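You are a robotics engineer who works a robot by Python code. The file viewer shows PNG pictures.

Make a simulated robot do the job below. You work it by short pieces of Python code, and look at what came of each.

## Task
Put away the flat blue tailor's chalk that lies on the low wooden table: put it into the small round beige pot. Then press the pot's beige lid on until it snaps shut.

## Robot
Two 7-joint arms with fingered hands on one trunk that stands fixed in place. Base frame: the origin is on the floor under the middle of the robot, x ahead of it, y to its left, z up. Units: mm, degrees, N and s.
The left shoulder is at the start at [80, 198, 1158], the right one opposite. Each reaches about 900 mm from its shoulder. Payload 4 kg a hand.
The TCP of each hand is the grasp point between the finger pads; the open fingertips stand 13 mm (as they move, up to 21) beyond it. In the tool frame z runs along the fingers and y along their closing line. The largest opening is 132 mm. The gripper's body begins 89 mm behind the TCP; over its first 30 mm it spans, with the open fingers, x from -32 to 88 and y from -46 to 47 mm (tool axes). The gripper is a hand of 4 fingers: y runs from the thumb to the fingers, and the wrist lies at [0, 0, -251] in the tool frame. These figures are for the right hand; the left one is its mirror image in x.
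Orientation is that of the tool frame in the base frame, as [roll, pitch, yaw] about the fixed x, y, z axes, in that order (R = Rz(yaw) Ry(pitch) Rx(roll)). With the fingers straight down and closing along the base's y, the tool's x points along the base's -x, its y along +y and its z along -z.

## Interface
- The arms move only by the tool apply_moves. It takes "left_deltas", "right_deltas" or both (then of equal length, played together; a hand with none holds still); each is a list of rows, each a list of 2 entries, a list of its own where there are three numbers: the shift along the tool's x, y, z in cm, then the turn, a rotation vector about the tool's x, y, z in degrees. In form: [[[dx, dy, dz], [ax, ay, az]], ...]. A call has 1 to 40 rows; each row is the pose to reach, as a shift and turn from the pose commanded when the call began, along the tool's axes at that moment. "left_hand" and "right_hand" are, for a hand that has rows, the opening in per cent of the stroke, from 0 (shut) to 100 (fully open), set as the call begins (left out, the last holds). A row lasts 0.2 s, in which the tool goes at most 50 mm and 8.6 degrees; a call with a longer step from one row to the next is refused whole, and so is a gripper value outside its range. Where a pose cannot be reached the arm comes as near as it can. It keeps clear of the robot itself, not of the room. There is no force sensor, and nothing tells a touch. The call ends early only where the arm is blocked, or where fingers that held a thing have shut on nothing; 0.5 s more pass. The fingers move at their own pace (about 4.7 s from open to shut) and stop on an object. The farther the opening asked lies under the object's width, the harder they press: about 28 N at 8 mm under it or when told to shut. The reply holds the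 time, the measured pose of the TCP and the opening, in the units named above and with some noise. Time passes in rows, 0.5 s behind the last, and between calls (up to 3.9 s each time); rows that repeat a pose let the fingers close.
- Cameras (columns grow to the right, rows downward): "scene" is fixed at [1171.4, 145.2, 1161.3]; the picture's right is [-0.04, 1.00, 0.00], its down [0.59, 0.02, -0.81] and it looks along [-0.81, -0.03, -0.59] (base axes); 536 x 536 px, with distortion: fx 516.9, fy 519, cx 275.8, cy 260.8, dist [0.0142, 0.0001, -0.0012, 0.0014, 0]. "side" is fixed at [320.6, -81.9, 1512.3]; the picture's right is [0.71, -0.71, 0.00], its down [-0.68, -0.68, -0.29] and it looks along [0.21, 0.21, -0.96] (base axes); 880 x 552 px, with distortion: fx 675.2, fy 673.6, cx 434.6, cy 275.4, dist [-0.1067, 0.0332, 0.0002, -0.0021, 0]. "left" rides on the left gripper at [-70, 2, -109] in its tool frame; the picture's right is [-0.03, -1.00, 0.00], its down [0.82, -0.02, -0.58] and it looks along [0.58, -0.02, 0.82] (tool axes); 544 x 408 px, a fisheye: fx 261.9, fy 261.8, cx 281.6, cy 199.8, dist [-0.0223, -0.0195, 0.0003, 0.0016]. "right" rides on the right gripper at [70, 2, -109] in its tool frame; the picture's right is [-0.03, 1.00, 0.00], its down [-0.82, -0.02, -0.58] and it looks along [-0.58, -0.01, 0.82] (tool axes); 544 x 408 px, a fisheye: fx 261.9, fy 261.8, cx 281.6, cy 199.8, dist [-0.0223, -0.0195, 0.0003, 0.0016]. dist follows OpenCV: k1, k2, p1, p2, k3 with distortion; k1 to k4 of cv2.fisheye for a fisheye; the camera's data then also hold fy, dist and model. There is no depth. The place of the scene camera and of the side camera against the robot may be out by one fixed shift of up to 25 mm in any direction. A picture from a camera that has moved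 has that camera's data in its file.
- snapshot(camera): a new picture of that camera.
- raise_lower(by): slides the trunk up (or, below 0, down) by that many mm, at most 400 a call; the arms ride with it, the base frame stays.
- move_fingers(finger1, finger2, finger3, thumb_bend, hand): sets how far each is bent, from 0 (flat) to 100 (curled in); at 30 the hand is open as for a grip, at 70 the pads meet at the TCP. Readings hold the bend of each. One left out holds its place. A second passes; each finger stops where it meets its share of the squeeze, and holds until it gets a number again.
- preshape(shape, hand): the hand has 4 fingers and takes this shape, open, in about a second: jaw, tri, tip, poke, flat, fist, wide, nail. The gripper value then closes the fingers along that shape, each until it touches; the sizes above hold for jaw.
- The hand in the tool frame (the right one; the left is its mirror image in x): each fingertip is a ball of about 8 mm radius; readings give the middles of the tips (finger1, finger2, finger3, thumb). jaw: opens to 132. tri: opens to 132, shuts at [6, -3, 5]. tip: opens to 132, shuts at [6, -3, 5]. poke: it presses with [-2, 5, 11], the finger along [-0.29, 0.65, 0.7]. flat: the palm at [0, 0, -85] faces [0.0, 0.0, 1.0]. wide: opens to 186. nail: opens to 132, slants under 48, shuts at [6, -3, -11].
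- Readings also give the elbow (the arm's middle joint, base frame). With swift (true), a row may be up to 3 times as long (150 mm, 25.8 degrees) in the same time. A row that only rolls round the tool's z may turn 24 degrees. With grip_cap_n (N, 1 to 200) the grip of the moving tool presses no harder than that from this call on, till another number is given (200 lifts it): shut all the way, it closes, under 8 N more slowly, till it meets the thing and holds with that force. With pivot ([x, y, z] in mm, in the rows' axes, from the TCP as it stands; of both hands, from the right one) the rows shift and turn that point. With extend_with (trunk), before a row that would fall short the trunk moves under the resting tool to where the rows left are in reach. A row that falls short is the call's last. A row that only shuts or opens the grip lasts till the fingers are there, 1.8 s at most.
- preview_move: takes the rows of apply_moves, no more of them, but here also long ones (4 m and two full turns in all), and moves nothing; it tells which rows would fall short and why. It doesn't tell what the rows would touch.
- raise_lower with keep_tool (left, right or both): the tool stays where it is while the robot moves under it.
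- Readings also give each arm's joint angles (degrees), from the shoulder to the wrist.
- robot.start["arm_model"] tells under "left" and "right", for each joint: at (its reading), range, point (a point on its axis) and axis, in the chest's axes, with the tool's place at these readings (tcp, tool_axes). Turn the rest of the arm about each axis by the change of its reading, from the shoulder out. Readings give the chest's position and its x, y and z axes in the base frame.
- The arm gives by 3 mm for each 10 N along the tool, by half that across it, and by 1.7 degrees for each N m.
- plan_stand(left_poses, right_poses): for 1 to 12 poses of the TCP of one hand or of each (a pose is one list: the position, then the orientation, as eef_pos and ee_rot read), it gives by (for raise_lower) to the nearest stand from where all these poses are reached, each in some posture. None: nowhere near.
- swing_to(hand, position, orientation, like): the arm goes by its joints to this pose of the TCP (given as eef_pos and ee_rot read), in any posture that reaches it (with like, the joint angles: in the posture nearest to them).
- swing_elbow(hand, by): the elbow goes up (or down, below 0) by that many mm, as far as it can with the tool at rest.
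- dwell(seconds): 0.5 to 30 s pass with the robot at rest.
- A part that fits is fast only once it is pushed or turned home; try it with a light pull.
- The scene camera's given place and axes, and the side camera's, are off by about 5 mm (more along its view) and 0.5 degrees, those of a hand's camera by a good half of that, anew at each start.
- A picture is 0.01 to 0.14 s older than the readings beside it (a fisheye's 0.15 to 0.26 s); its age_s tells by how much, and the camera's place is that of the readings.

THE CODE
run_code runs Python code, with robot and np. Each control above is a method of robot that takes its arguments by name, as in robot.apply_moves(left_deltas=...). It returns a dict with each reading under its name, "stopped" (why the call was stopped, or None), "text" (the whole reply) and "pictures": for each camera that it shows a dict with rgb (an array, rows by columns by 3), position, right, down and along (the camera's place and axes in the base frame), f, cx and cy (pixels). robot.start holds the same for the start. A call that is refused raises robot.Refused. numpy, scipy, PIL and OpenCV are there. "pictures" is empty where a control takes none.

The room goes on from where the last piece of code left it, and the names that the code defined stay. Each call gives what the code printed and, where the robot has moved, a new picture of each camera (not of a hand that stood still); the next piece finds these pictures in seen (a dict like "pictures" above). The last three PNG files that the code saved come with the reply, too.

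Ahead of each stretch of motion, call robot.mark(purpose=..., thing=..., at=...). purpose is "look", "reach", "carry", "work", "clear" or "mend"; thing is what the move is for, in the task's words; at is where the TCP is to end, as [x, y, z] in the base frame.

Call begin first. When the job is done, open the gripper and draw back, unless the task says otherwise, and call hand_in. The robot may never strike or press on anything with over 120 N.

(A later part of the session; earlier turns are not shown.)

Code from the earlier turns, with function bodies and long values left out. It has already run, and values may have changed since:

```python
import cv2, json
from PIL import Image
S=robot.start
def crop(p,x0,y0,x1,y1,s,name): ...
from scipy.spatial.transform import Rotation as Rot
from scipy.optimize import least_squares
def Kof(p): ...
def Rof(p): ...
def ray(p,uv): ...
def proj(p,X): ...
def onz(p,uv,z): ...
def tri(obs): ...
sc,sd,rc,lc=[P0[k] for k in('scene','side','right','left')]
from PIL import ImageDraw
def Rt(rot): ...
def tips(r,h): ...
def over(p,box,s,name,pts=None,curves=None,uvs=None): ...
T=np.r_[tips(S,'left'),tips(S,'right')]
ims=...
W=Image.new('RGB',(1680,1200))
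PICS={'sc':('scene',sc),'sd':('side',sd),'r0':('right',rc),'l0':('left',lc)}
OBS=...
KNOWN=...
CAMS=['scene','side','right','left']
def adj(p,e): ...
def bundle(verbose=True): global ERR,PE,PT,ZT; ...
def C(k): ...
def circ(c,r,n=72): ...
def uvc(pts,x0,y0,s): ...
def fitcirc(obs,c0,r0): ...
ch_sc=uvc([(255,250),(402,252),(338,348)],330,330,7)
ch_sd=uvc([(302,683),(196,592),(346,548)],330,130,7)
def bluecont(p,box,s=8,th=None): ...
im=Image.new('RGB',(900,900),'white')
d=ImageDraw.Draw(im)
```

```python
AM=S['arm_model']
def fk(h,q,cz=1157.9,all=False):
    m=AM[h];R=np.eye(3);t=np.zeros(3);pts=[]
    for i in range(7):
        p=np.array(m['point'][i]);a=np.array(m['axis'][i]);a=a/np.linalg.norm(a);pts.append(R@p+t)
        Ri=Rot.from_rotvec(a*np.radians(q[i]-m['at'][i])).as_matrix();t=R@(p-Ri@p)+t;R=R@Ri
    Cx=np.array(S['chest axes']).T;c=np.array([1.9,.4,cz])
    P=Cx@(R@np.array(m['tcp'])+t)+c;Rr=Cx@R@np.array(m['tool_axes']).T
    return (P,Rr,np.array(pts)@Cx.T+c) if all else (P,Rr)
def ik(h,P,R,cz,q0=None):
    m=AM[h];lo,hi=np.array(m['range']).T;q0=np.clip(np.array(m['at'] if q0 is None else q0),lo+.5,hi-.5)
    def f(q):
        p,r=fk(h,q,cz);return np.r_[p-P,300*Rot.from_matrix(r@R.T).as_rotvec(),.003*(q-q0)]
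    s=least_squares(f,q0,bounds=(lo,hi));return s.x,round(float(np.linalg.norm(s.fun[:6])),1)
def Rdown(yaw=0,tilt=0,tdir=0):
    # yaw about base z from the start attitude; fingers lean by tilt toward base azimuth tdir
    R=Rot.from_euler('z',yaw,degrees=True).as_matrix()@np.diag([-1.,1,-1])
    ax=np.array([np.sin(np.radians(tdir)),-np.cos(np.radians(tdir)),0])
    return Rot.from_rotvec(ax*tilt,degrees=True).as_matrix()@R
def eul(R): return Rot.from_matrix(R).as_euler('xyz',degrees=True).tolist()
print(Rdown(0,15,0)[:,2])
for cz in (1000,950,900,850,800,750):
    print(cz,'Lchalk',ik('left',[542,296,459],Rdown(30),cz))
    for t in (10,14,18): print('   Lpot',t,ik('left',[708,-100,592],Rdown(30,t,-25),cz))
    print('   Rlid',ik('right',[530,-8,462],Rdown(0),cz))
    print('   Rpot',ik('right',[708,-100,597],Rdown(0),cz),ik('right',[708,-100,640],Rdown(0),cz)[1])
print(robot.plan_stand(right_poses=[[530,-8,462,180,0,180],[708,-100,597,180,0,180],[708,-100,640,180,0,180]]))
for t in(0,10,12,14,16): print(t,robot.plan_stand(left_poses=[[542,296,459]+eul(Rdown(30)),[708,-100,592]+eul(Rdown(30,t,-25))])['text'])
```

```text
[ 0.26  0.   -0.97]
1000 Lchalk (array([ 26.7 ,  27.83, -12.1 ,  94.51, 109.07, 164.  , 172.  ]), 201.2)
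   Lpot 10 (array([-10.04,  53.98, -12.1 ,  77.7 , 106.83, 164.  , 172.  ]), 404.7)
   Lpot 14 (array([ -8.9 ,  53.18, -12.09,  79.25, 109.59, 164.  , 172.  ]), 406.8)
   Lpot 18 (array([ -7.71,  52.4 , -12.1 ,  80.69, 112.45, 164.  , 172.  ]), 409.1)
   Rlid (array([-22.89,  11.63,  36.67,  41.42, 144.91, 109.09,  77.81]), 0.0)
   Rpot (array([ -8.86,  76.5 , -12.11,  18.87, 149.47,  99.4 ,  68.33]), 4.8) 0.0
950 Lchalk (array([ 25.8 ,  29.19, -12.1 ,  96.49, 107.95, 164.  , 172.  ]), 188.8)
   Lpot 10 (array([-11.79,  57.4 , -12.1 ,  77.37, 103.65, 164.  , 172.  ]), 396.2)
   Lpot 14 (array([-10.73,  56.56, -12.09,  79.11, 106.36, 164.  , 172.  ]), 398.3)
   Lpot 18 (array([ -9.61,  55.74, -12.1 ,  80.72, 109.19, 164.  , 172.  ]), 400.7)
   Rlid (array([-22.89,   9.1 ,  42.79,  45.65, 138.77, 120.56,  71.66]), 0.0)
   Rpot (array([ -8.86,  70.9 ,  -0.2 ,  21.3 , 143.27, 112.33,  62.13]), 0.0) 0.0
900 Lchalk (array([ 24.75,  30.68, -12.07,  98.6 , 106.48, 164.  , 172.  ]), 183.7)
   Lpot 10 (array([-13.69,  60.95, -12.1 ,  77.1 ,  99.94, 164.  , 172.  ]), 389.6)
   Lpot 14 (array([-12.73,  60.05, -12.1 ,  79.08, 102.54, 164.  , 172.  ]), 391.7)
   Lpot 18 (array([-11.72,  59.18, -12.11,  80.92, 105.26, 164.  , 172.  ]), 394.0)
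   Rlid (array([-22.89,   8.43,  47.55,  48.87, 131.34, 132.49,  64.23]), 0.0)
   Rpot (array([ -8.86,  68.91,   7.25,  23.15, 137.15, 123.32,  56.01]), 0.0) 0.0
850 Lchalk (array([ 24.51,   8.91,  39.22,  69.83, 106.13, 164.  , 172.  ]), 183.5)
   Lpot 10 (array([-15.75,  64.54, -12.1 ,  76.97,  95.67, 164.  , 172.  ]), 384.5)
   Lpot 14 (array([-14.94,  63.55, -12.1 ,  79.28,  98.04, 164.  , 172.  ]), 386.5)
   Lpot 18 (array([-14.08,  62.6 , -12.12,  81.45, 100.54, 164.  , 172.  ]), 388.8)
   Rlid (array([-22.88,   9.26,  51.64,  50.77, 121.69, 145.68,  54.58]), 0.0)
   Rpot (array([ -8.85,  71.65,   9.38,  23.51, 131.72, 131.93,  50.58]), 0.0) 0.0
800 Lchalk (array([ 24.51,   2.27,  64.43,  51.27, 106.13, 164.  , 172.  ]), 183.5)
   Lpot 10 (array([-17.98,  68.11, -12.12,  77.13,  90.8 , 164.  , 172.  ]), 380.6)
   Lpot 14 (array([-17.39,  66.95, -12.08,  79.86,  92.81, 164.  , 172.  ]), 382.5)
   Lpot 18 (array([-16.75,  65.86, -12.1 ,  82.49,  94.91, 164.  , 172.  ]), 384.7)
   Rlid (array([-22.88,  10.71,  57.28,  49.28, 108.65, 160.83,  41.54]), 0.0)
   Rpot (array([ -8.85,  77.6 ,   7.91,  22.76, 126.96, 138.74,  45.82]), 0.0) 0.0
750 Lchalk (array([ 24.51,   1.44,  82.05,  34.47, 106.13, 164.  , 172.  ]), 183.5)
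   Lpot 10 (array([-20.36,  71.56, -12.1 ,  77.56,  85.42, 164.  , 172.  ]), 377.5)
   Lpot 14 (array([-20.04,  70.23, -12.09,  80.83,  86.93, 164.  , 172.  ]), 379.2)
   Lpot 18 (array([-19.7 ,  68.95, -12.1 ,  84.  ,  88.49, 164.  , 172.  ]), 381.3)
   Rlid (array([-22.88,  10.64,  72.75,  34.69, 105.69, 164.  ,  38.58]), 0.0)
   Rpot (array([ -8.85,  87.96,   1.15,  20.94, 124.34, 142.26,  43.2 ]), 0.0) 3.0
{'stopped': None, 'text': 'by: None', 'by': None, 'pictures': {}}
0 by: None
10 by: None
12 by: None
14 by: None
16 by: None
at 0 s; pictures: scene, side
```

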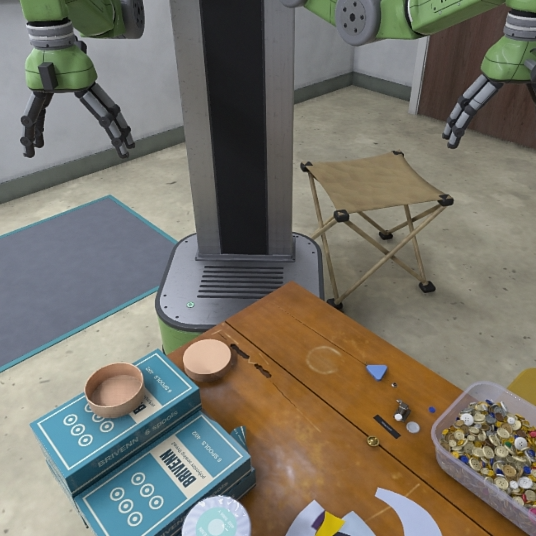

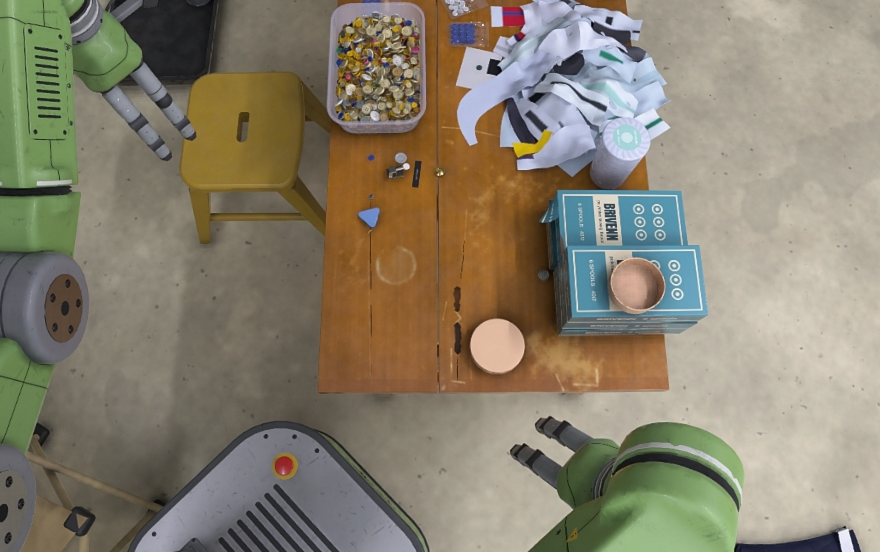

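```python
qL=[12,5,50,50,130,130,20]
for cz in (950,900,850):
    print(cz,'Lchalk',ik('left',[542,296,459],Rdown(-150),cz,qL))
    for t in (10,12,14,18): print('   Lpot',t,ik('left',[708,-100,592],Rdown(-190,t,-25),cz,qL))
    print('  Rchalk',[(t,ik('right',[542,296,459],Rdown(30,t,47),cz-100)[1]) for t in (0,5,8,10)])
for z in(597,640):
  for t in(0,1,2,3,5): print('R',z,t,robot.plan_stand(right_poses=[[708,-100,z]+eul(Rdown(0,t,-9))])['text'])
for t in(12,14,16,18,20,24): print('L',t,robot.plan_stand(left_poses=[[542,296,459]+eul(Rdown(-150)),[708,-100,592]+eul(Rdown(-190,t,-25))])['text'])
print(robot.preview_move(right_deltas=[[[-29.4,9.7,21.9],[0,0,0]]])['text'])
print(robot.preview_move(right_deltas=[[[-15,5,-2],[0,0,0]],[[-29.4,9.7,-6],[0,0,0]]])['text'])
print(robot.preview_move(right_deltas=[[[-15,5,-2],[0,0,0]],[[-28,9.7,-6],[0,0,0]]]+[[[-28-.3*i,9.7,-6],[0,0,0]] for i in range(1,12)])['text'])
```

```text
950 Lchalk (array([ 12.06,   6.83,  38.91,  54.39, 136.36, 124.64,  64.29]), 0.0)
   Lpot 10 (array([-25.37,  80.16, -12.1 ,  18.85, 153.27,  90.23,  78.7 ]), 10.5)
   Lpot 12 (array([-25.37,  79.98, -12.09,  18.85, 153.98,  88.4 ,  79.43]), 4.1)
   Lpot 14 (array([-25.38,  70.77,  -1.94,  21.92, 152.69,  91.6 ,  78.16]), 0.0)
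   Lpot 18 (array([-25.39,  56.64,  11.71,  28.68, 151.43,  94.58,  76.93]), 0.0)
  Rchalk [(0, 33.7), (5, 17.4), (8, 7.7), (10, 1.3)]
900 Lchalk (array([ 12.06,   5.62,  45.5 ,  55.86, 128.71, 136.31,  56.64]), 0.0)
   Lpot 10 (array([-25.37,  84.58, -12.09,  18.85, 150.54,  96.8 ,  75.97]), 5.3)
   Lpot 12 (array([-25.37,  77.75,  -4.33,  20.81, 149.65,  98.82,  75.09]), 0.0)
   Lpot 14 (array([-25.38,  67.68,   6.3 ,  24.83, 148.07, 102.3 ,  73.53]), 0.0)
   Lpot 18 (array([-25.39,  56.9 ,  16.24,  30.46, 147.55, 103.38,  73.03]), 0.0)
  Rchalk [(0, 27.1), (5, 10.5), (8, 0.6), (10, 0.0)]
850 Lchalk (array([ 12.06,   4.64,  54.5 ,  53.21, 120.44, 147.24,  48.37]), 0.0)
   Lpot 10 (array([-25.37,  89.  , -12.09,  18.85, 147.74, 103.09,  73.15]), 3.2)
   Lpot 12 (array([-25.37,  77.67,   0.9 ,  22.16, 145.53, 107.7 ,  70.96]), 0.0)
   Lpot 14 (array([-25.38,  69.7 ,   9.2 ,  25.47, 144.36, 110.02,  69.81]), 0.0)
   Lpot 18 (array([-25.39,  59.59,  18.58,  30.77, 143.93, 110.83,  69.4 ]), 0.0)
  Rchalk [(0, 23.3), (5, 6.6), (8, 0.0), (10, 0.0)]
R 597 0 by: None
R 597 1 by: None
R 597 2 by: None
R 597 3 by: None
R 597 5 by: None
R 640 0 by: None
R 640 1 by: None
R 640 2 by: None
R 640 3 by: None
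R 640 5 by: None
L 12 by: None
L 14 by: None
L 16 by: None
L 18 by: None
L 20 by: -300.0
L 24 by: -300.0
right hand would fall short: row 1 (row 1: the arm is stretched; short by 61.0 mm and 0.0 degrees; the last pose is in reach with the trunk moved by -200.0 mm; with extend_with the robot looks for a place from which the rows are in reach)
right fingertips at the last pose, as now bent (base frame): [[690.0, -26.0, 592.0], [726.0, -26.0, 592.0], [726.0, -174.0, 592.0], [690.0, -174.0, 592.0]]
every row is in reach
right fingertips at the last pose, as now bent (base frame): [[690.0, -26.0, 871.0], [726.0, -26.0, 871.0], [726.0, -174.0, 871.0], [690.0, -174.0, 871.0]]
right hand would fall short: row 12, 13 (row 12: the arm is stretched; short by 5.0 mm and 0.0 degrees; no clear posture reaches the last pose from here; it does with the tool turned by [0.0, -15.0, 0.0] degrees about the base axes; with extend_with the robot looks for a place from which the rows are in reach)
right fingertips at the last pose, as now bent (base frame): [[709.0, -26.0, 871.0], [745.0, -26.0, 871.0], [745.0, -174.0, 871.0], [709.0, -174.0, 871.0]]
at 0 s; pictures: scene, side
```

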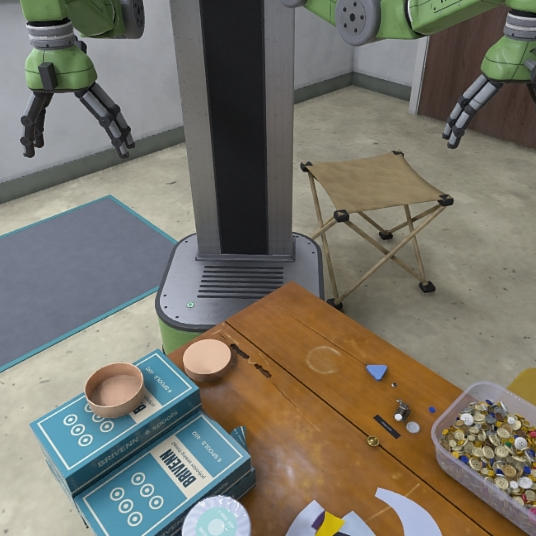

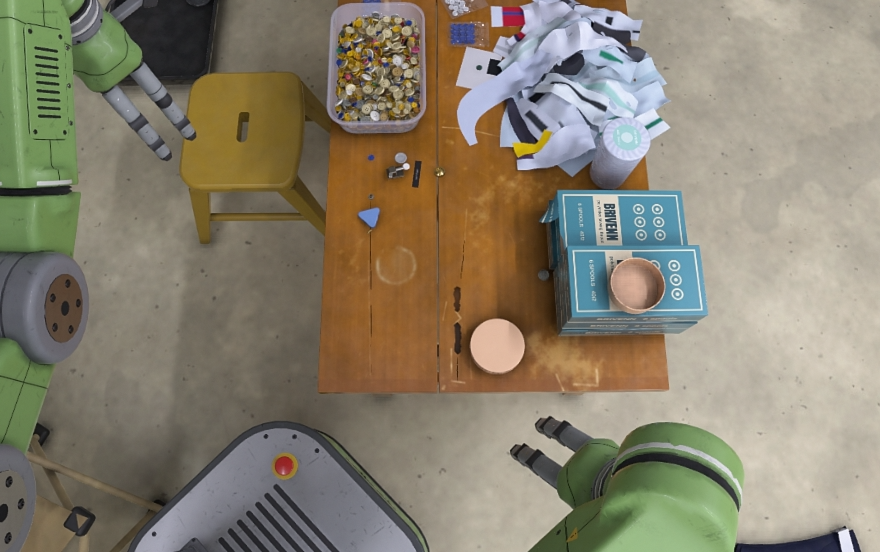

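```python
print('stool slot',tri([(C('sd'),(243,127)),(C('l0'),(191,11)),(C('r0'),(521.6,137.5))]))
print('foot knob',tri([(C('sc'),uvc((478,610),330,330,7)),(C('sd'),uvc((534,256),330,130,7))]))
print('cone top',tri([(C('sc'),(216,526)),(C('sd'),(626,138))]))
print('tub corner',tri([(C('sc'),(476,383)),(C('sd'),(332,119))]))
from scipy.spatial.transform import Slerp
from scipy.interpolate import PchipInterpolator
CMD={h:[np.array(S[h+'_eef_pos'],float),Rdown(0)] for h in('left','right')}
LAST=S
def ease(n,a=.25):
    t=(np.arange(2000)+.5)/2000;v=np.clip(np.minimum(t,1-t)/a,0,1);v=np.sin(v*np.pi/2);s=np.r_[0,np.cumsum(v)];s/=s[-1]
    return np.interp(np.arange(1,n+1)/n,np.linspace(0,1,2001),s)
def path(h,ctrl,R=None,n=10,rs=(0,1),a=.25):
    # Bezier curve from the commanded pose through control points, eased in time
    from math import comb
    P=np.array([CMD[h][0]]+[np.array(c,float) for c in ctrl]);k=len(P)-1;u=np.linspace(0,1,400)
    B=sum(comb(k,i)*(u**i*(1-u)**(k-i))[:,None]*P[i] for i in range(k+1))
    L=np.r_[0,np.cumsum(np.linalg.norm(np.diff(B,axis=0),axis=1)+1e-9)];s=ease(n,a)
    X=np.c_[[np.interp(s*L[-1],L,B[:,j]) for j in range(3)]].T
    R=CMD[h][1] if R is None else R;sl=Slerp([0,1],Rot.from_matrix([CMD[h][1],R]))
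    w=np.clip((s-rs[0])/(rs[1]-rs[0]),0,1)
    return [(x,sl(t).as_matrix()) for x,t in zip(X,w)]
def rows(h,poses):
    P,R=CMD[h];return [[(R.T@(p-P)/10).tolist(),Rot.from_matrix(R.T@r).as_rotvec(degrees=True).tolist()] for p,r in poses]
def rep(r,hs):
    global LAST;LAST=r;print('t',r['clock'],'stopped',r['stopped'],'chest',r['chest position'])
    for h in hs:
        print(h,'pos',r[h+'_eef_pos'],'err',np.array(r[h+'_eef_pos'])-CMD[h][0],'roterr',Rot.from_matrix(Rt(r[h+'_ee_rot'])@CMD[h][1].T).as_rotvec(degrees=True),'open',r[h+'_opening'])
        print('  tips',r[h+'_fingertips'],'bend',r[h+'_bend'],'q',r[h+'_joint angles'])
def go(left=None,right=None,preview=False,**kw):
    D={h:p for h,p in(('left',left),('right',right)) if p};a={h+'_deltas':rows(h,p) for h,p in D.items()}
    if preview: print(robot.preview_move(**a)['text']);return
    r=robot.apply_moves(**a,**kw)
    for h,p in D.items(): CMD[h]=[np.array(p[-1][0]),p[-1][1]]
    rep(r,D)
    if r['stopped']: print(r['text'])
    return r
```

```text
stool slot (array([530.4 , 684.07, 291.15]), [0.9, 1.4, 2.3])
foot knob (array([647.31, 315.7 , 461.73]), [0.2, 0.2])
cone top (array([887.04,  63.34, 576.89]), [0.3, 0.3])
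tub corner (array([608.48, 445.31, 503.92]), [5.5, 5.5])
at 0 s; pictures: none, as the robot has not moved
```

```python
robot.mark(purpose='reach',thing="flat blue tailor's chalk",at=[542,296,459])
r=robot.raise_lower(by=-290)
for h in CMD: CMD[h][0]=CMD[h][0]+[0,0,-290]
rep(r,['left','right'])
CH=np.array([542.4,296.3]);RL=Rdown(-150);vd=np.array([np.cos(np.radians(120)),np.sin(np.radians(120))])
g=CH-4.6*vd
pl=path('left',[[g[0]-25,g[1]+25,535],[g[0],g[1],495]],RL,n=24,a=.2)
print(g);go(left=pl,preview=True)
if abs(r['left_eef_pos'][2]-CMD['left'][0][2])<5: r=go(left=pl,left_hand=30)
```

```text
t 4.1 stopped None chest [1.0, -0.0, 872.1]
left pos [371.3, 467.6, 527.4] err [-0.7  0.   0.4] roterr [-0.   0.2 -0. ] open 131.7
  tips [[-18.2, 74.2, 5.7], [18.7, 73.9, 5.1], [17.2, -74.5, 4.9], [-18.4, -73.6, 4.4]] bend [30.0, 30.0, 30.0, 30.0] q [42.9, -18.9, 80.8, 56.3, 105.0, 164.8, 152.1]
right pos [414.4, -196.6, 525.6] err [ 0.2  0.5 -0.6] roterr [ 0.   0.1 -0. ] open 132.0
  tips [[18.1, 74.2, 5.3], [-17.5, 74.3, 5.0], [-17.9, -74.7, 5.2], [18.0, -73.6, 4.9]] bend [30.0, 30.0, 30.0, 30.0] q [0.0, -39.0, 90.2, 67.0, 105.1, 164.7, 15.1]
[544.7  292.32]
every row is in reach
left fingertips at the last pose, as now bent (base frame): [[565.0, 219.0, 491.0], [596.0, 237.0, 491.0], [522.0, 365.0, 491.0], [491.0, 347.0, 491.0]]
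t 9.9 stopped None chest [1.4, 0.2, 875.9]
left pos [541.6, 292.2, 496.6] err [-3.1  -0.12  1.6 ] roterr [ 0.07  0.27 -0.1 ] open 38.9
  tips [[-18.0, 27.5, 5.5], [18.1, 27.4, 5.3], [18.3, -27.2, 4.4], [-17.8, -27.1, 5.2]] bend [58.0, 58.0, 58.0, 58.0] q [11.5, -1.1, 75.9, 31.1, 129.9, 134.5, 58.3]
at 10 s; pictures: scene, right, left, side
```

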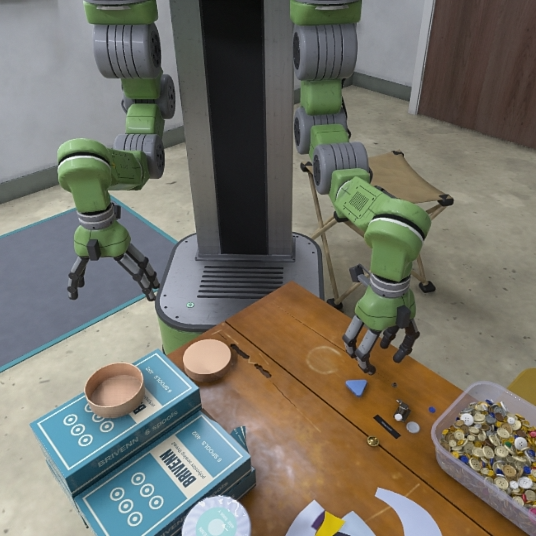

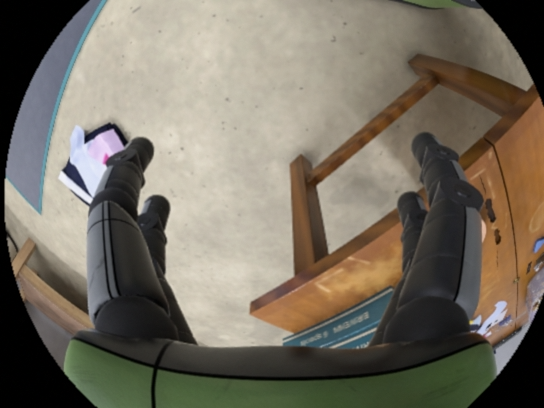

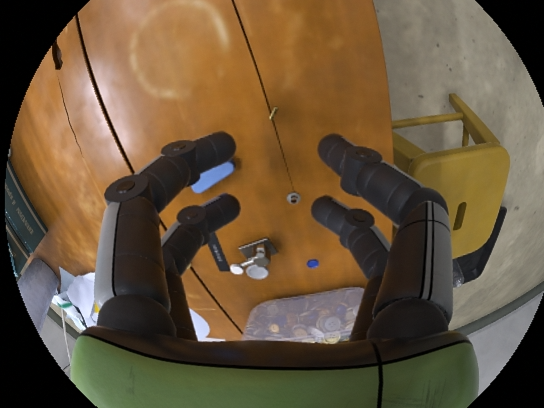

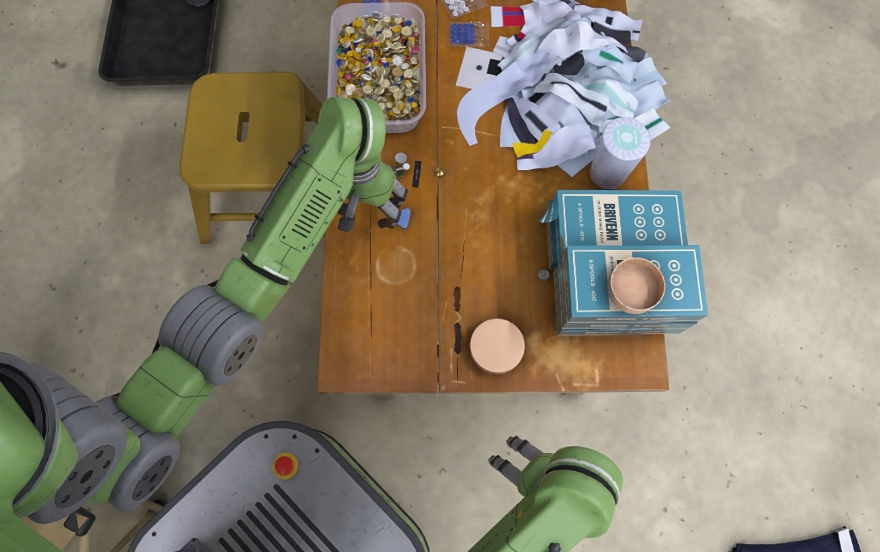

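```python
P1=dict(seen);R1=LAST
def snap(c):
    r=robot.snapshot(camera=c);return r['pictures'][c],r
P2={}
for c in('left','scene','side'):
    P2[c],rr=snap(c);print(rr.get('left_eef_pos'),rr.get('left_ee_rot'),rr.get('clock'),P2[c]['position'])
print(P1['left']['position'])
crop(P2['left'],150,80,370,300,5,'a.png')
W=Image.new('RGB',(1680,840));W.paste(over(P1['scene'],(310,300,450,440),6,None),(0,0));W.paste(over(P2['scene'],(310,300,450,440),6,None),(840,0));W.save('b.png')
crop(P2['side'],330,130,470,270,7,'c.png')
```

```text
None None None [484.3 255.6 603.4]
None None None [1171.4  145.2 1161.3]
None None None [ 320.6  -81.9 1512.3]
[484.3 255.6 603.4]
at 10 s; pictures: a.png, b.png, c.png
```

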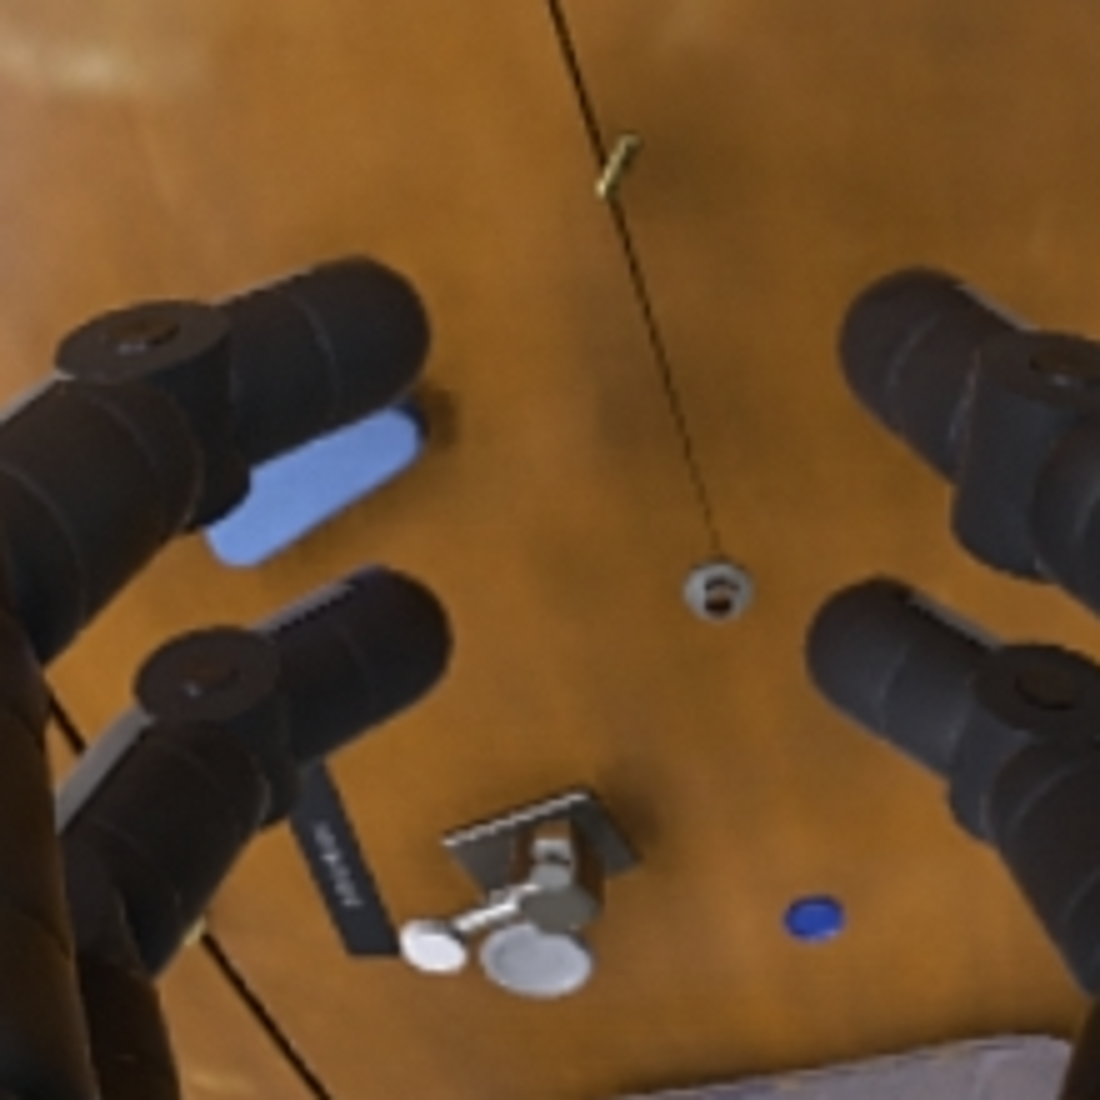

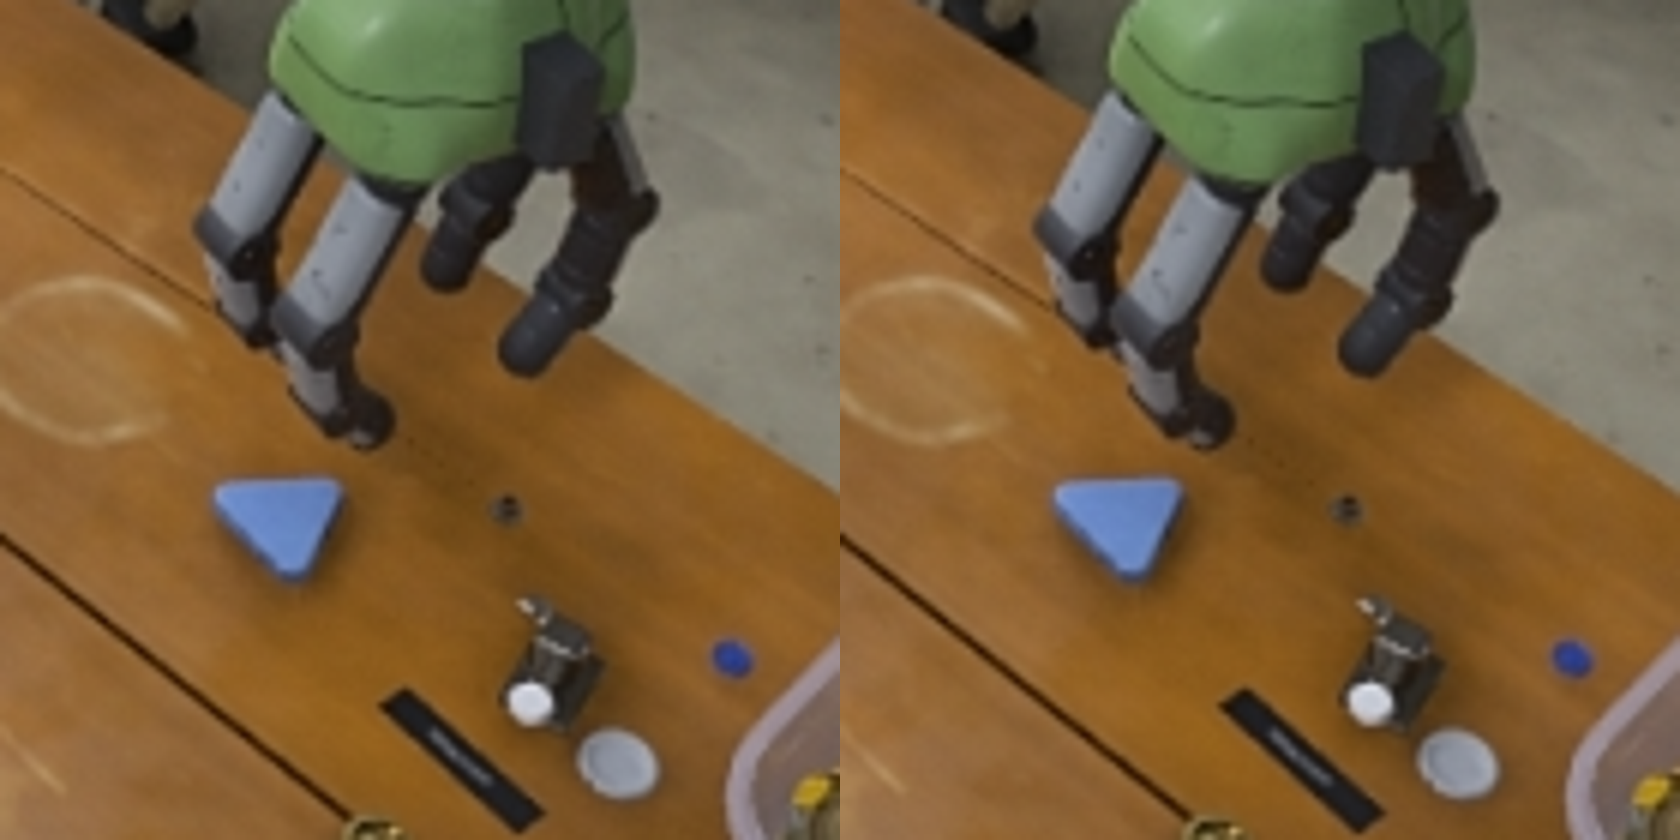

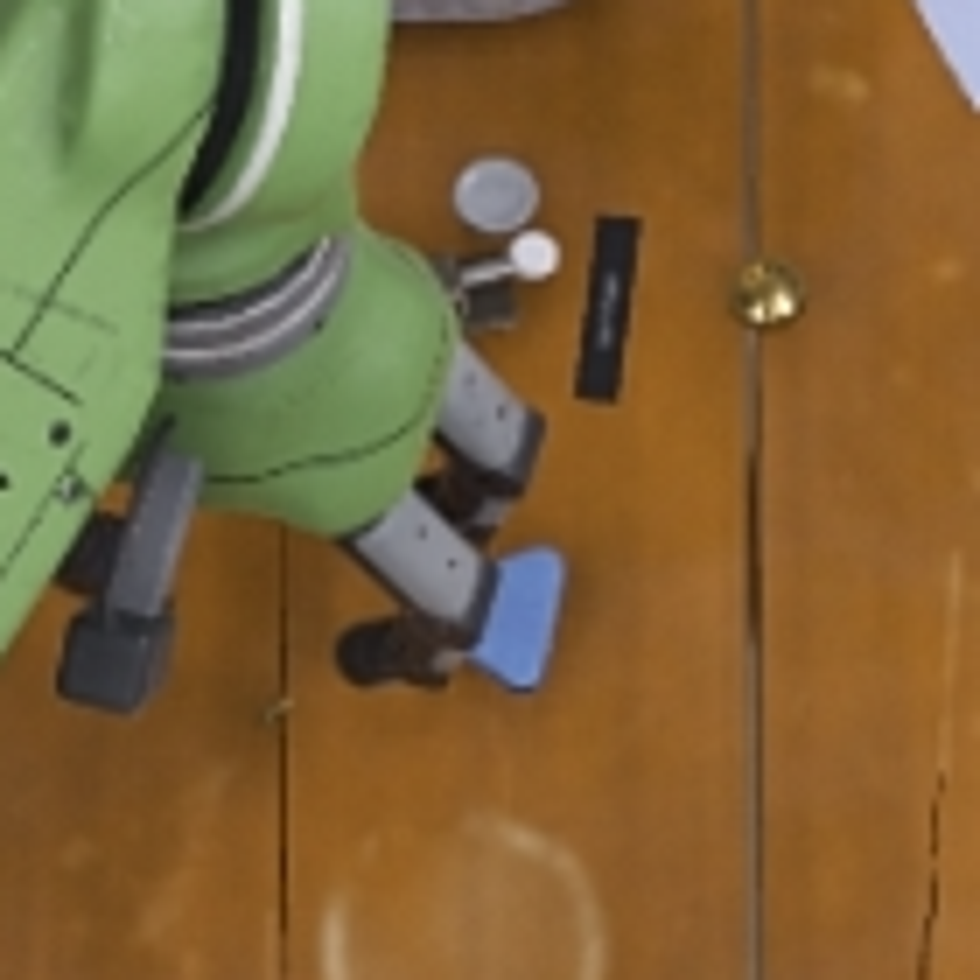

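```python
PICS['l1']=('left',P2['left'])
u=lambda p:tuple(uvc(p,150,80,5))
OBS['eye']['l1']=u((719,592));OBS['blue']['l1']=u((814,919))
OBS['knob']={'sc':tuple(uvc((478,610),330,330,7)),'sd':tuple(uvc((534,256),330,130,7)),'l1':u((433,946))}
OBS['gb']={'sc':tuple(uvc((581,680),330,330,7)),'sd':tuple(uvc((496,195),330,130,7)),'l1':u((537,961))}
OBS['t_lc']={'sc':tuple(uvc((466,762),330,330,7)),'sd':tuple(uvc((641,218),330,130,7)),'l1':u((348,953))}
OBS['pin']={'sd':tuple(uvc((279,712),330,130,7)),'l1':u((618,166)),'l0':tuple(uvc((291,53),330,0,5))}
def spherecont(p,c,r=8,n=48):
    d=c-p['position'];L=np.linalg.norm(d);d/=L;a=np.cross(d,[0,0,1.]);a/=np.linalg.norm(a);b=np.cross(d,a);t=np.linspace(0,2*np.pi,n)
    return c+r*(np.cos(t)[:,None]*a+np.sin(t)[:,None]*b)
T1=tips(R1,'left');T1r=tips(R1,'right')
bundle()
over(C('l1'),(150,80,370,300),5,'a.png',curves=[spherecont(C('l1'),t) for t in T1])
s2=adj(P2['scene'],ERR['scene'])
W=Image.new('RGB',(1680,840));W.paste(over(s2,(310,300,450,440),6,None,curves=[spherecont(s2,t,n=20) for t in T1]),(0,0));W.paste(over(s2,(40,200,180,340),6,None,curves=[spherecont(s2,t,n=20) for t in T1r]),(840,0));W.save('b.png')
over(C('l1'),(0,0,272,300),4,'c.png',pts=[PT['t_b2'],PT['t_b1'],PT['bx3'],PT['grey']])
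```

```text
cost 28.625536175739494 ZT 447.09496697530506 +- 1.219938449362509 shift [ 2.69 -2.02 -7.42]
{'scene': array([-2.84, 10.68,  3.19,  0.04, -0.07,  0.46]), 'side': array([ 2.51,  1.38,  5.27, -0.15, -0.19,  0.34]), 'right': array([-0.01,  4.38, -0.65, -0.05, -0.26, -0.24]), 'left': array([ 2.45,  1.07,  0.61, -0.02,  0.12,  0.1 ])}
t_corner [284.49 141.12 447.05]
t_crack [415.38   8.78 446.93]
t_b1 [497.36  46.31 447.12]
t_b2 [543.72  92.44 447.16]
blue [621.35 375.3  449.75]
eye [570.5  321.96 449.48]
lid [530.05  -8.23 465.91]
gold [684.75 271.3  450.49]
t_label [654.96 297.2  447.1 ]
bx1 [614.49 -63.67 570.31]
bx2 [ 756.6  -203.85  571.44]
bx3 [689.89  12.11 571.54]
bx4 [ 830.85 -127.89  572.07]
t_c2 [ 672.38 -250.74  447.07]
grey [671.24  18.85 453.79]
knob [647.97 314.5  463.25]
gb [656.68 337.94 450.24]
t_lc [678.02 308.42 447.24]
pin [524.13 277.86 449.01]
sc {'t_corner': [-0.4, -0.2], 't_crack': [-0.9, -0.5], 't_b1': [0.1, 0.1], 't_b2': [-0.0, 0.0], 'blue': [0.0, 0.0], 'eye': [0.2, -0.2], 'lid': [0.2, 0.2], 'gold': [-0.1, 0.0], 't_label': [-0.0, 0.0], 'bx1': [-0.1, 0.1], 'bx2': [0.4, -0.1], 'bx3': [-0.1, 0.0], 'bx4': [-0.2, 0.0], 'knob': [0.2, -0.2], 'gb': [0.1, -0.1], 't_lc': [-0.3, 0.5]}
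sd {'t_corner': [0.5, 0.0], 't_crack': [-0.3, -0.2], 't_b1': [0.0, -0.2], 't_b2': [0.1, 0.3], 'blue': [0.2, 0.0], 'eye': [0.2, -0.1], 'lid': [-0.1, 0.3], 'gold': [-0.1, -0.1], 't_label': [-0.0, -0.0], 'bx1': [-0.3, 0.0], 'bx2': [0.3, -0.2], 'bx3': [-0.1, -0.0], 'bx4': [-0.1, 0.0], 't_c2': [-0.6, -0.0], 'grey': [0.3, -0.0], 'knob': [0.2, -0.2], 'gb': [0.1, 0.0], 't_lc': [0.2, 0.4], 'pin': [-0.4, 0.1]}
r0 {'t_corner': [0.8, -0.0], 't_crack': [0.4, 1.2], 't_b1': [-0.2, -0.4], 'blue': [-0.1, -0.5], 'eye': [-0.3, -0.6], 'lid': [0.0, 0.3], 'bx1': [-0.1, 0.2], 'bx2': [-0.6, -0.1], 'bx4': [0.4, -0.1], 't_c2': [-0.7, 0.8], 'grey': [0.3, -0.3]}
l0 {'t_corner': [-0.4, 0.2], 't_crack': [0.2, 0.7], 't_b1': [0.2, -0.1], 't_b2': [-0.5, -0.2], 'lid': [0.3, 0.0], 'pin': [0.0, -0.4]}
l1 {'blue': [0.0, 0.1], 'eye': [0.0, 0.1], 'knob': [-0.0, -0.2], 'gb': [-0.0, -0.0], 't_lc': [0.4, -0.0], 'pin': [-0.1, -0.1]}
known [[-0.0, -0.1], [0.3, 0.4], [0.0, -0.1], [0.1, 0.2], [0.5, 0.1], [-0.1, -0.1], [-0.3, -0.4], [-1.5, -0.4], [1.5, 0.4], [0.7, 0.1]]
at 10 s; pictures: a.png, b.png, c.png
```

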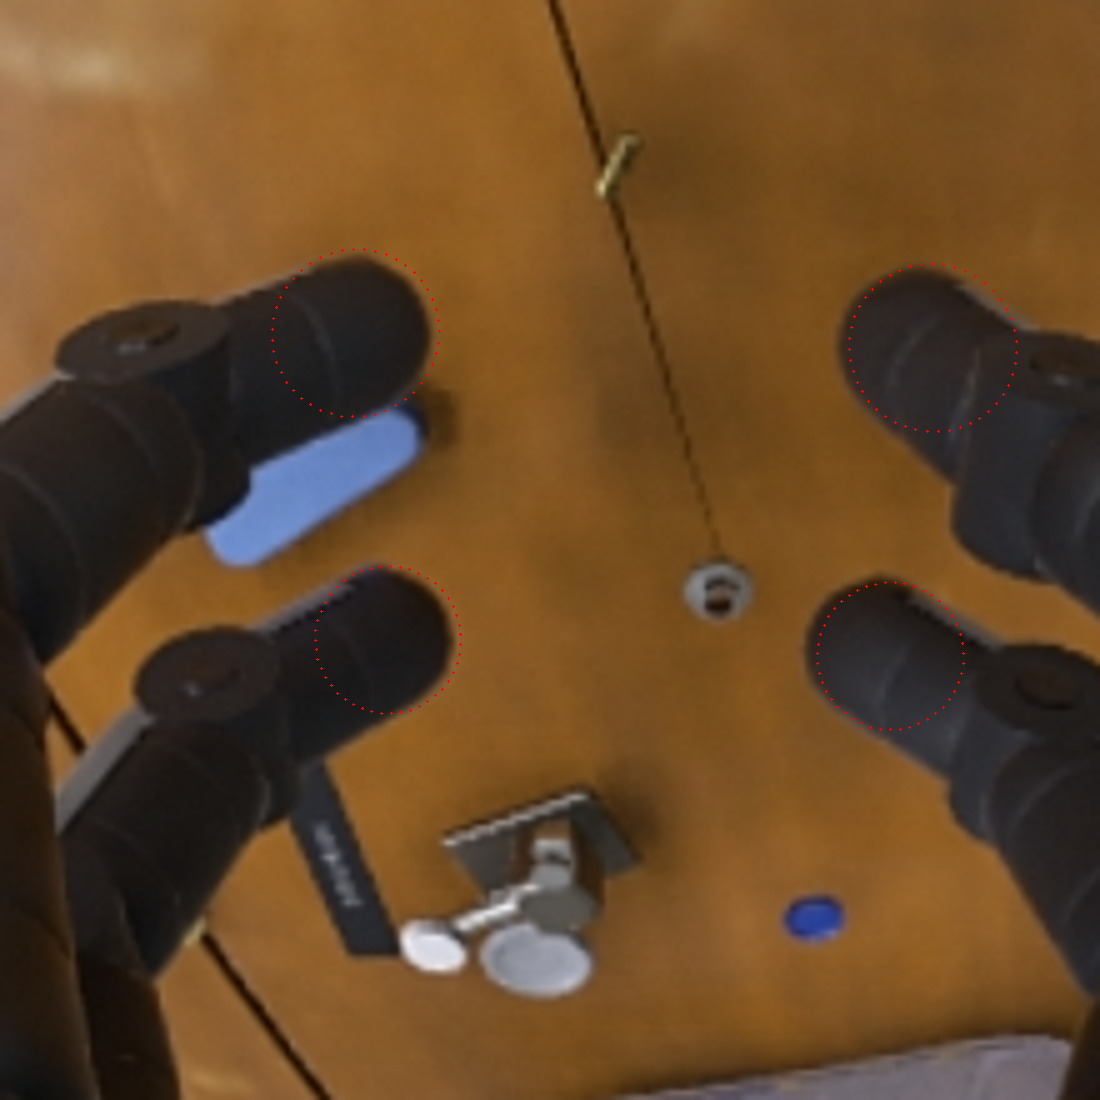

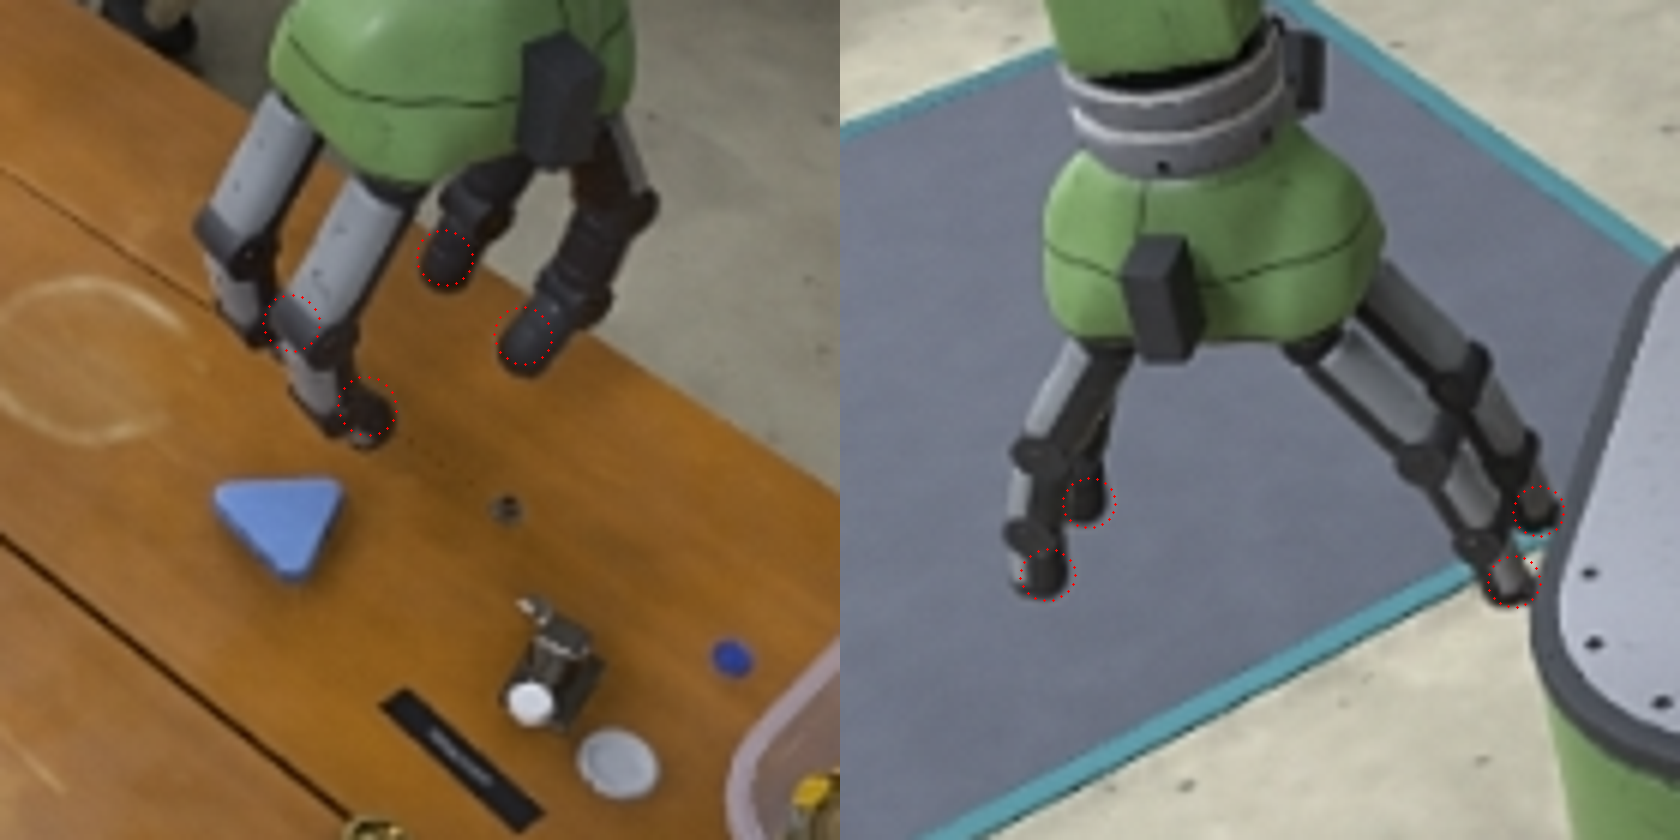

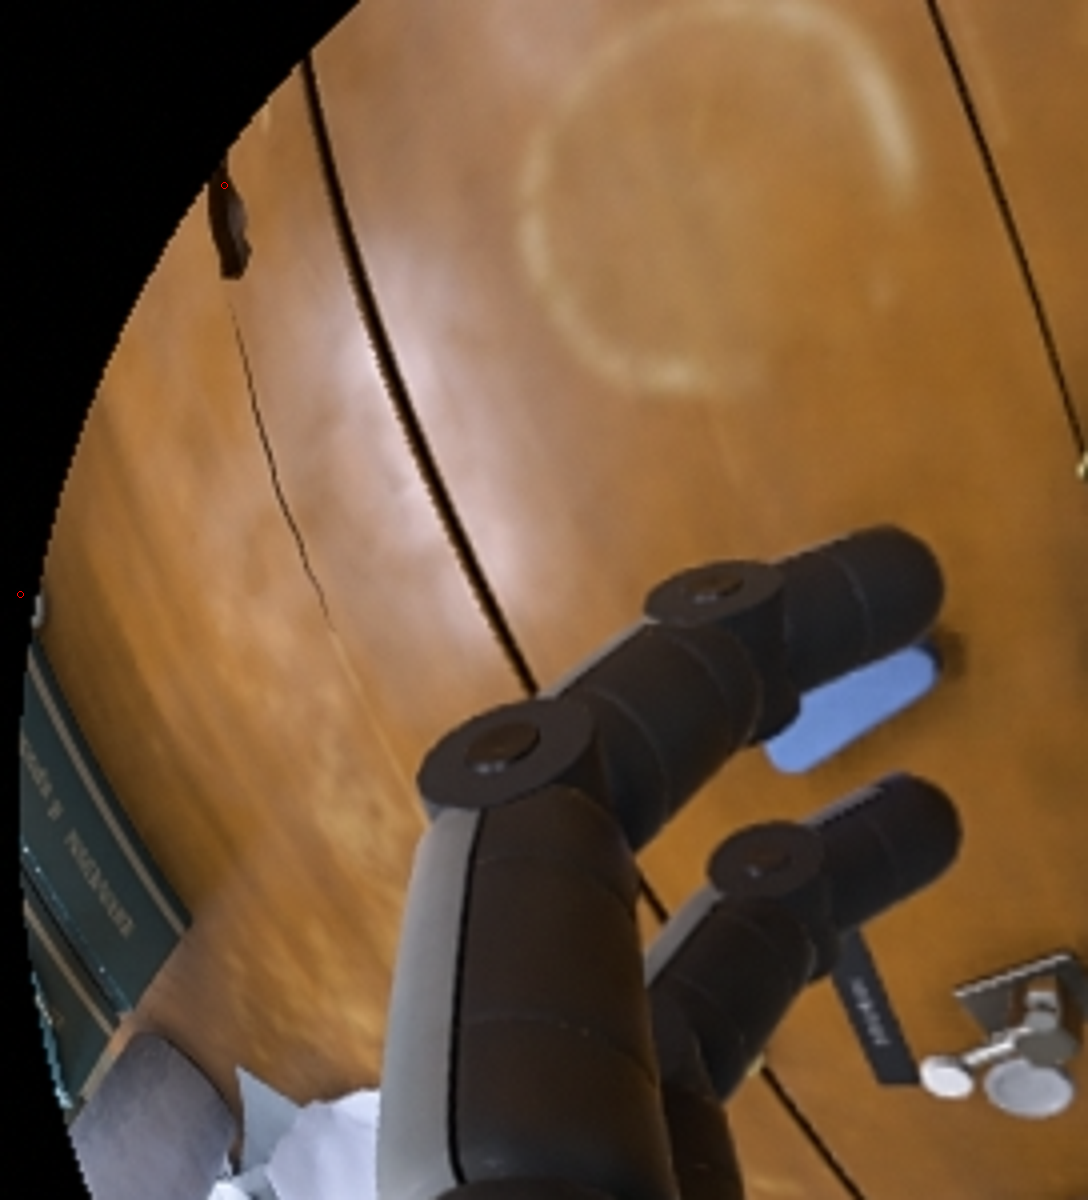

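```python
def toolpts(r,h,X): return np.array(r[h+'_eef_pos'])+np.array(X,float)@Rt(r[h+'_ee_rot']).T
def totool(r,h,X): return (np.array(X,float)-np.array(r[h+'_eef_pos']))@Rt(r[h+'_ee_rot'])
Tn=toolpts(R1,'left',[[-18,27.3,5],[18,27.3,5],[18,-27.3,5],[-18,-27.3,5]])
for t,p in zip(Tn,[(347,338),(379,640),(880,651),(922,350)]): KNOWN.append(('l1',t,u(p),.6))
PICS['sc2']=('scene',P2['scene'])
for t,p in zip(Tn[1:],[(366,417),(526,347),(446,264)]): KNOWN.append(('sc2',t,uvc(p,310,300,6),.6))
for t,p in zip(T1r,[(1536-840,514),(1510-840,582),(1043-840,574),(1084-840,501)]): KNOWN.append(('sc2',t,uvc(p,40,200,6),.6))
bundle()
def tri_model(c,th,z,rv=20.3,rc=5.5,n=12):
    P=[]
    for k in range(3):
        a=np.radians(th+120*k);cc=np.array(c)+(rv-rc)*np.array([np.cos(a),np.sin(a)])
        for b in np.linspace(a-np.pi/3,a+np.pi/3,n): P.append(cc+rc*np.array([np.cos(b),np.sin(b)]))
        a2=a+2*np.pi/3;nx=np.array(c)+(rv-rc)*np.array([np.cos(a2),np.sin(a2)])+rc*np.array([np.cos(b),np.sin(b)]);p0=P[-1]
        for t in np.linspace(0,1,n)[1:-1]: P.append(p0+(nx-p0)*t)
    return np.c_[np.array(P),np.full(len(P),z)]
cs=bluecont(C('sc2'),(340,372,374,402))[::6]
cl=uvc([(207,535),(222,560),(240,567),(262,561),(330,518),(405,467),(421,440),(413,417),(392,407)],150,80,5)
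csd=uvc([(510,556),(540,546),(562,565),(555,620),(541,675),(524,689),(490,672)],330,130,7)
def f(x):
    poly=tri_model(x[:2],x[2],x[3],x[4],x[5])[:,:2];A=poly;B=np.roll(poly,-1,0);r=[]
    for p,uv,w in((C('sc2'),cs,.3),(C('l1'),cl,2),(C('sd'),csd,.7)):
        for X in onz(p,uv,x[3])[:,:2]:
            t=np.clip(((X-A)*(B-A)).sum(1)/((B-A)**2).sum(1),0,1);D=X-A-t[:,None]*(B-A);i=np.argmin((D**2).sum(1));r.append(w*np.linalg.norm(D[i])*np.sign(D[i]@(X-x[:2])))
    return r
s=least_squares(f,[578,260,0,453,20,5.5]);print(s.x,np.std(s.fun));ck=s.x
over(C('l1'),(170,130,260,210),12,'a.png',curves=[tri_model(ck[:2],ck[2],z,ck[4],ck[5]) for z in(ck[3],ZT)])
over(C('sc2'),(335,365,380,405),20,'b.png',curves=[tri_model(ck[:2],ck[2],z,ck[4],ck[5]) for z in(ck[3],ZT)])
def ontoolx(r,h,p,uv,x):
    o=totool(r,h,p['position']);d=ray(p,uv)@Rt(r[h+'_ee_rot']);return o+d*((x-o[0])/d[:,0])[:,None]
print('near DIP',ontoolx(R1,'left',C('l1'),uvc([(714,592),(644,608),(783,577),(505,752),(417,778),(592,725)],0,0,4),-26.7))
print('far DIP',ontoolx(R1,'left',C('l1'),uvc([(766,860),(708,870),(823,850)],0,0,4),9.3))
print('open',ontoolx(S,'left',C('l0'),[(119,157),(100,197)],-26.7))
```

```text
cost 35.1309220456228 ZT 448.40013156188604 +- 0.6957169140348671 shift [ 2.76 -2.28 -8.85]
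{'scene': array([-2.25, 11.4 ,  5.25,  0.14, -0.09,  0.32]), 'side': array([ 4.29,  1.56,  6.58, -0.14, -0.35,  0.31]), 'right': array([ 0.48,  4.22, -0.34, -0.02, -0.16, -0.24]), 'left': array([ 3.64,  0.83, -0.08, -0.13,  0.06,  0.06])}
t_corner [284.04 141.47 448.37]
t_crack [414.82   9.6  448.22]
t_b1 [496.56  47.14 448.41]
t_b2 [542.78  93.24 448.46]
blue [619.79 375.47 451.25]
eye [569.11 322.28 450.99]
lid [529.25  -7.25 466.79]
gold [683.21 271.86 451.78]
t_label [653.43 297.68 448.41]
bx1 [613.77 -62.6  570.62]
bx2 [ 755.81 -202.27  571.25]
bx3 [688.91  13.1  571.88]
bx4 [ 829.79 -126.34  571.93]
t_c2 [ 671.16 -248.82  448.38]
grey [670.05  19.98 454.63]
knob [646.43 314.96 464.58]
gb [655.08 338.31 451.68]
t_lc [676.48 308.93 448.57]
pin [522.88 278.35 450.9 ]
sc {'t_corner': [-0.3, -0.1], 't_crack': [-0.8, -0.5], 't_b1': [0.1, 0.0], 't_b2': [-0.0, -0.0], 'blue': [0.0, 0.0], 'eye': [0.2, -0.2], 'lid': [0.2, 0.2], 'gold': [-0.1, 0.0], 't_label': [-0.0, 0.0], 'bx1': [-0.1, 0.1], 'bx2': [0.4, -0.1], 'bx3': [-0.1, 0.0], 'bx4': [-0.3, -0.0], 'knob': [0.3, -0.2], 'gb': [0.2, -0.1], 't_lc': [-0.2, 0.6]}
sd {'t_corner': [0.5, 0.1], 't_crack': [-0.3, -0.2], 't_b1': [0.0, -0.2], 't_b2': [0.1, 0.3], 'blue': [0.2, 0.1], 'eye': [0.2, -0.0], 'lid': [-0.1, 0.3], 'gold': [-0.1, -0.1], 't_label': [-0.0, 0.0], 'bx1': [-0.3, 0.0], 'bx2': [0.3, -0.3], 'bx3': [-0.1, -0.0], 'bx4': [-0.1, -0.1], 't_c2': [-0.7, 0.0], 'grey': [0.3, -0.0], 'knob': [0.2, -0.2], 'gb': [0.1, 0.1], 't_lc': [0.2, 0.4], 'pin': [-0.5, -0.0]}
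r0 {'t_corner': [0.8, -0.0], 't_crack': [0.5, 1.3], 't_b1': [-0.2, -0.4], 'blue': [-0.1, -0.6], 'eye': [-0.3, -0.7], 'lid': [0.0, 0.3], 'bx1': [-0.1, 0.2], 'bx2': [-0.6, -0.2], 'bx4': [0.4, -0.2], 't_c2': [-0.7, 0.9], 'grey': [0.3, -0.3]}
l0 {'t_corner': [-0.5, 0.3], 't_crack': [0.2, 0.7], 't_b1': [0.2, -0.1], 't_b2': [-0.5, -0.2], 'lid': [0.3, -0.0], 'pin': [-0.1, -0.3]}
l1 {'blue': [0.1, 0.2], 'eye': [-0.0, 0.1], 'knob': [-0.1, -0.2], 'gb': [-0.0, -0.0], 't_lc': [0.4, -0.1], 'pin': [-0.1, -0.1]}
known [[-0.4, -0.5], [0.0, 0.1], [-0.2, -0.2], [-0.0, 0.2], [1.0, 0.8], [0.4, 0.6], [-0.1, -0.6], [-1.3, -0.6], [1.6, 0.9], [0.9, 0.5], [-0.1, -0.0], [0.2, 0.2], [-0.0, 0.0], [0.1, -0.2], [0.1, -0.9], [-0.6, -0.6], [-0.2, -0.1], [0.1, -0.1], [0.3, 0.3], [0.2, 0.4], [0.3, 0.6]]
[577.67 257.05   4.96 455.07  20.79   4.76] 0.2797254955202071
near DIP [[-26.7   39.99 -14.02]
 [-26.7   46.77 -17.31]
 [-26.7   33.35 -10.71]
 [-26.7   48.88 -44.13]
 [-26.7   56.39 -48.05]
 [-26.7   42.02 -40.01]]
far DIP [[  9.3   40.73 -12.52]
 [  9.3   47.75 -14.86]
 [  9.3   33.92 -10.23]]
open [[-26.7   65.71 -21.9 ]
 [-26.7   56.3  -50.98]]
at 10 s; pictures: a.png, b.png
```

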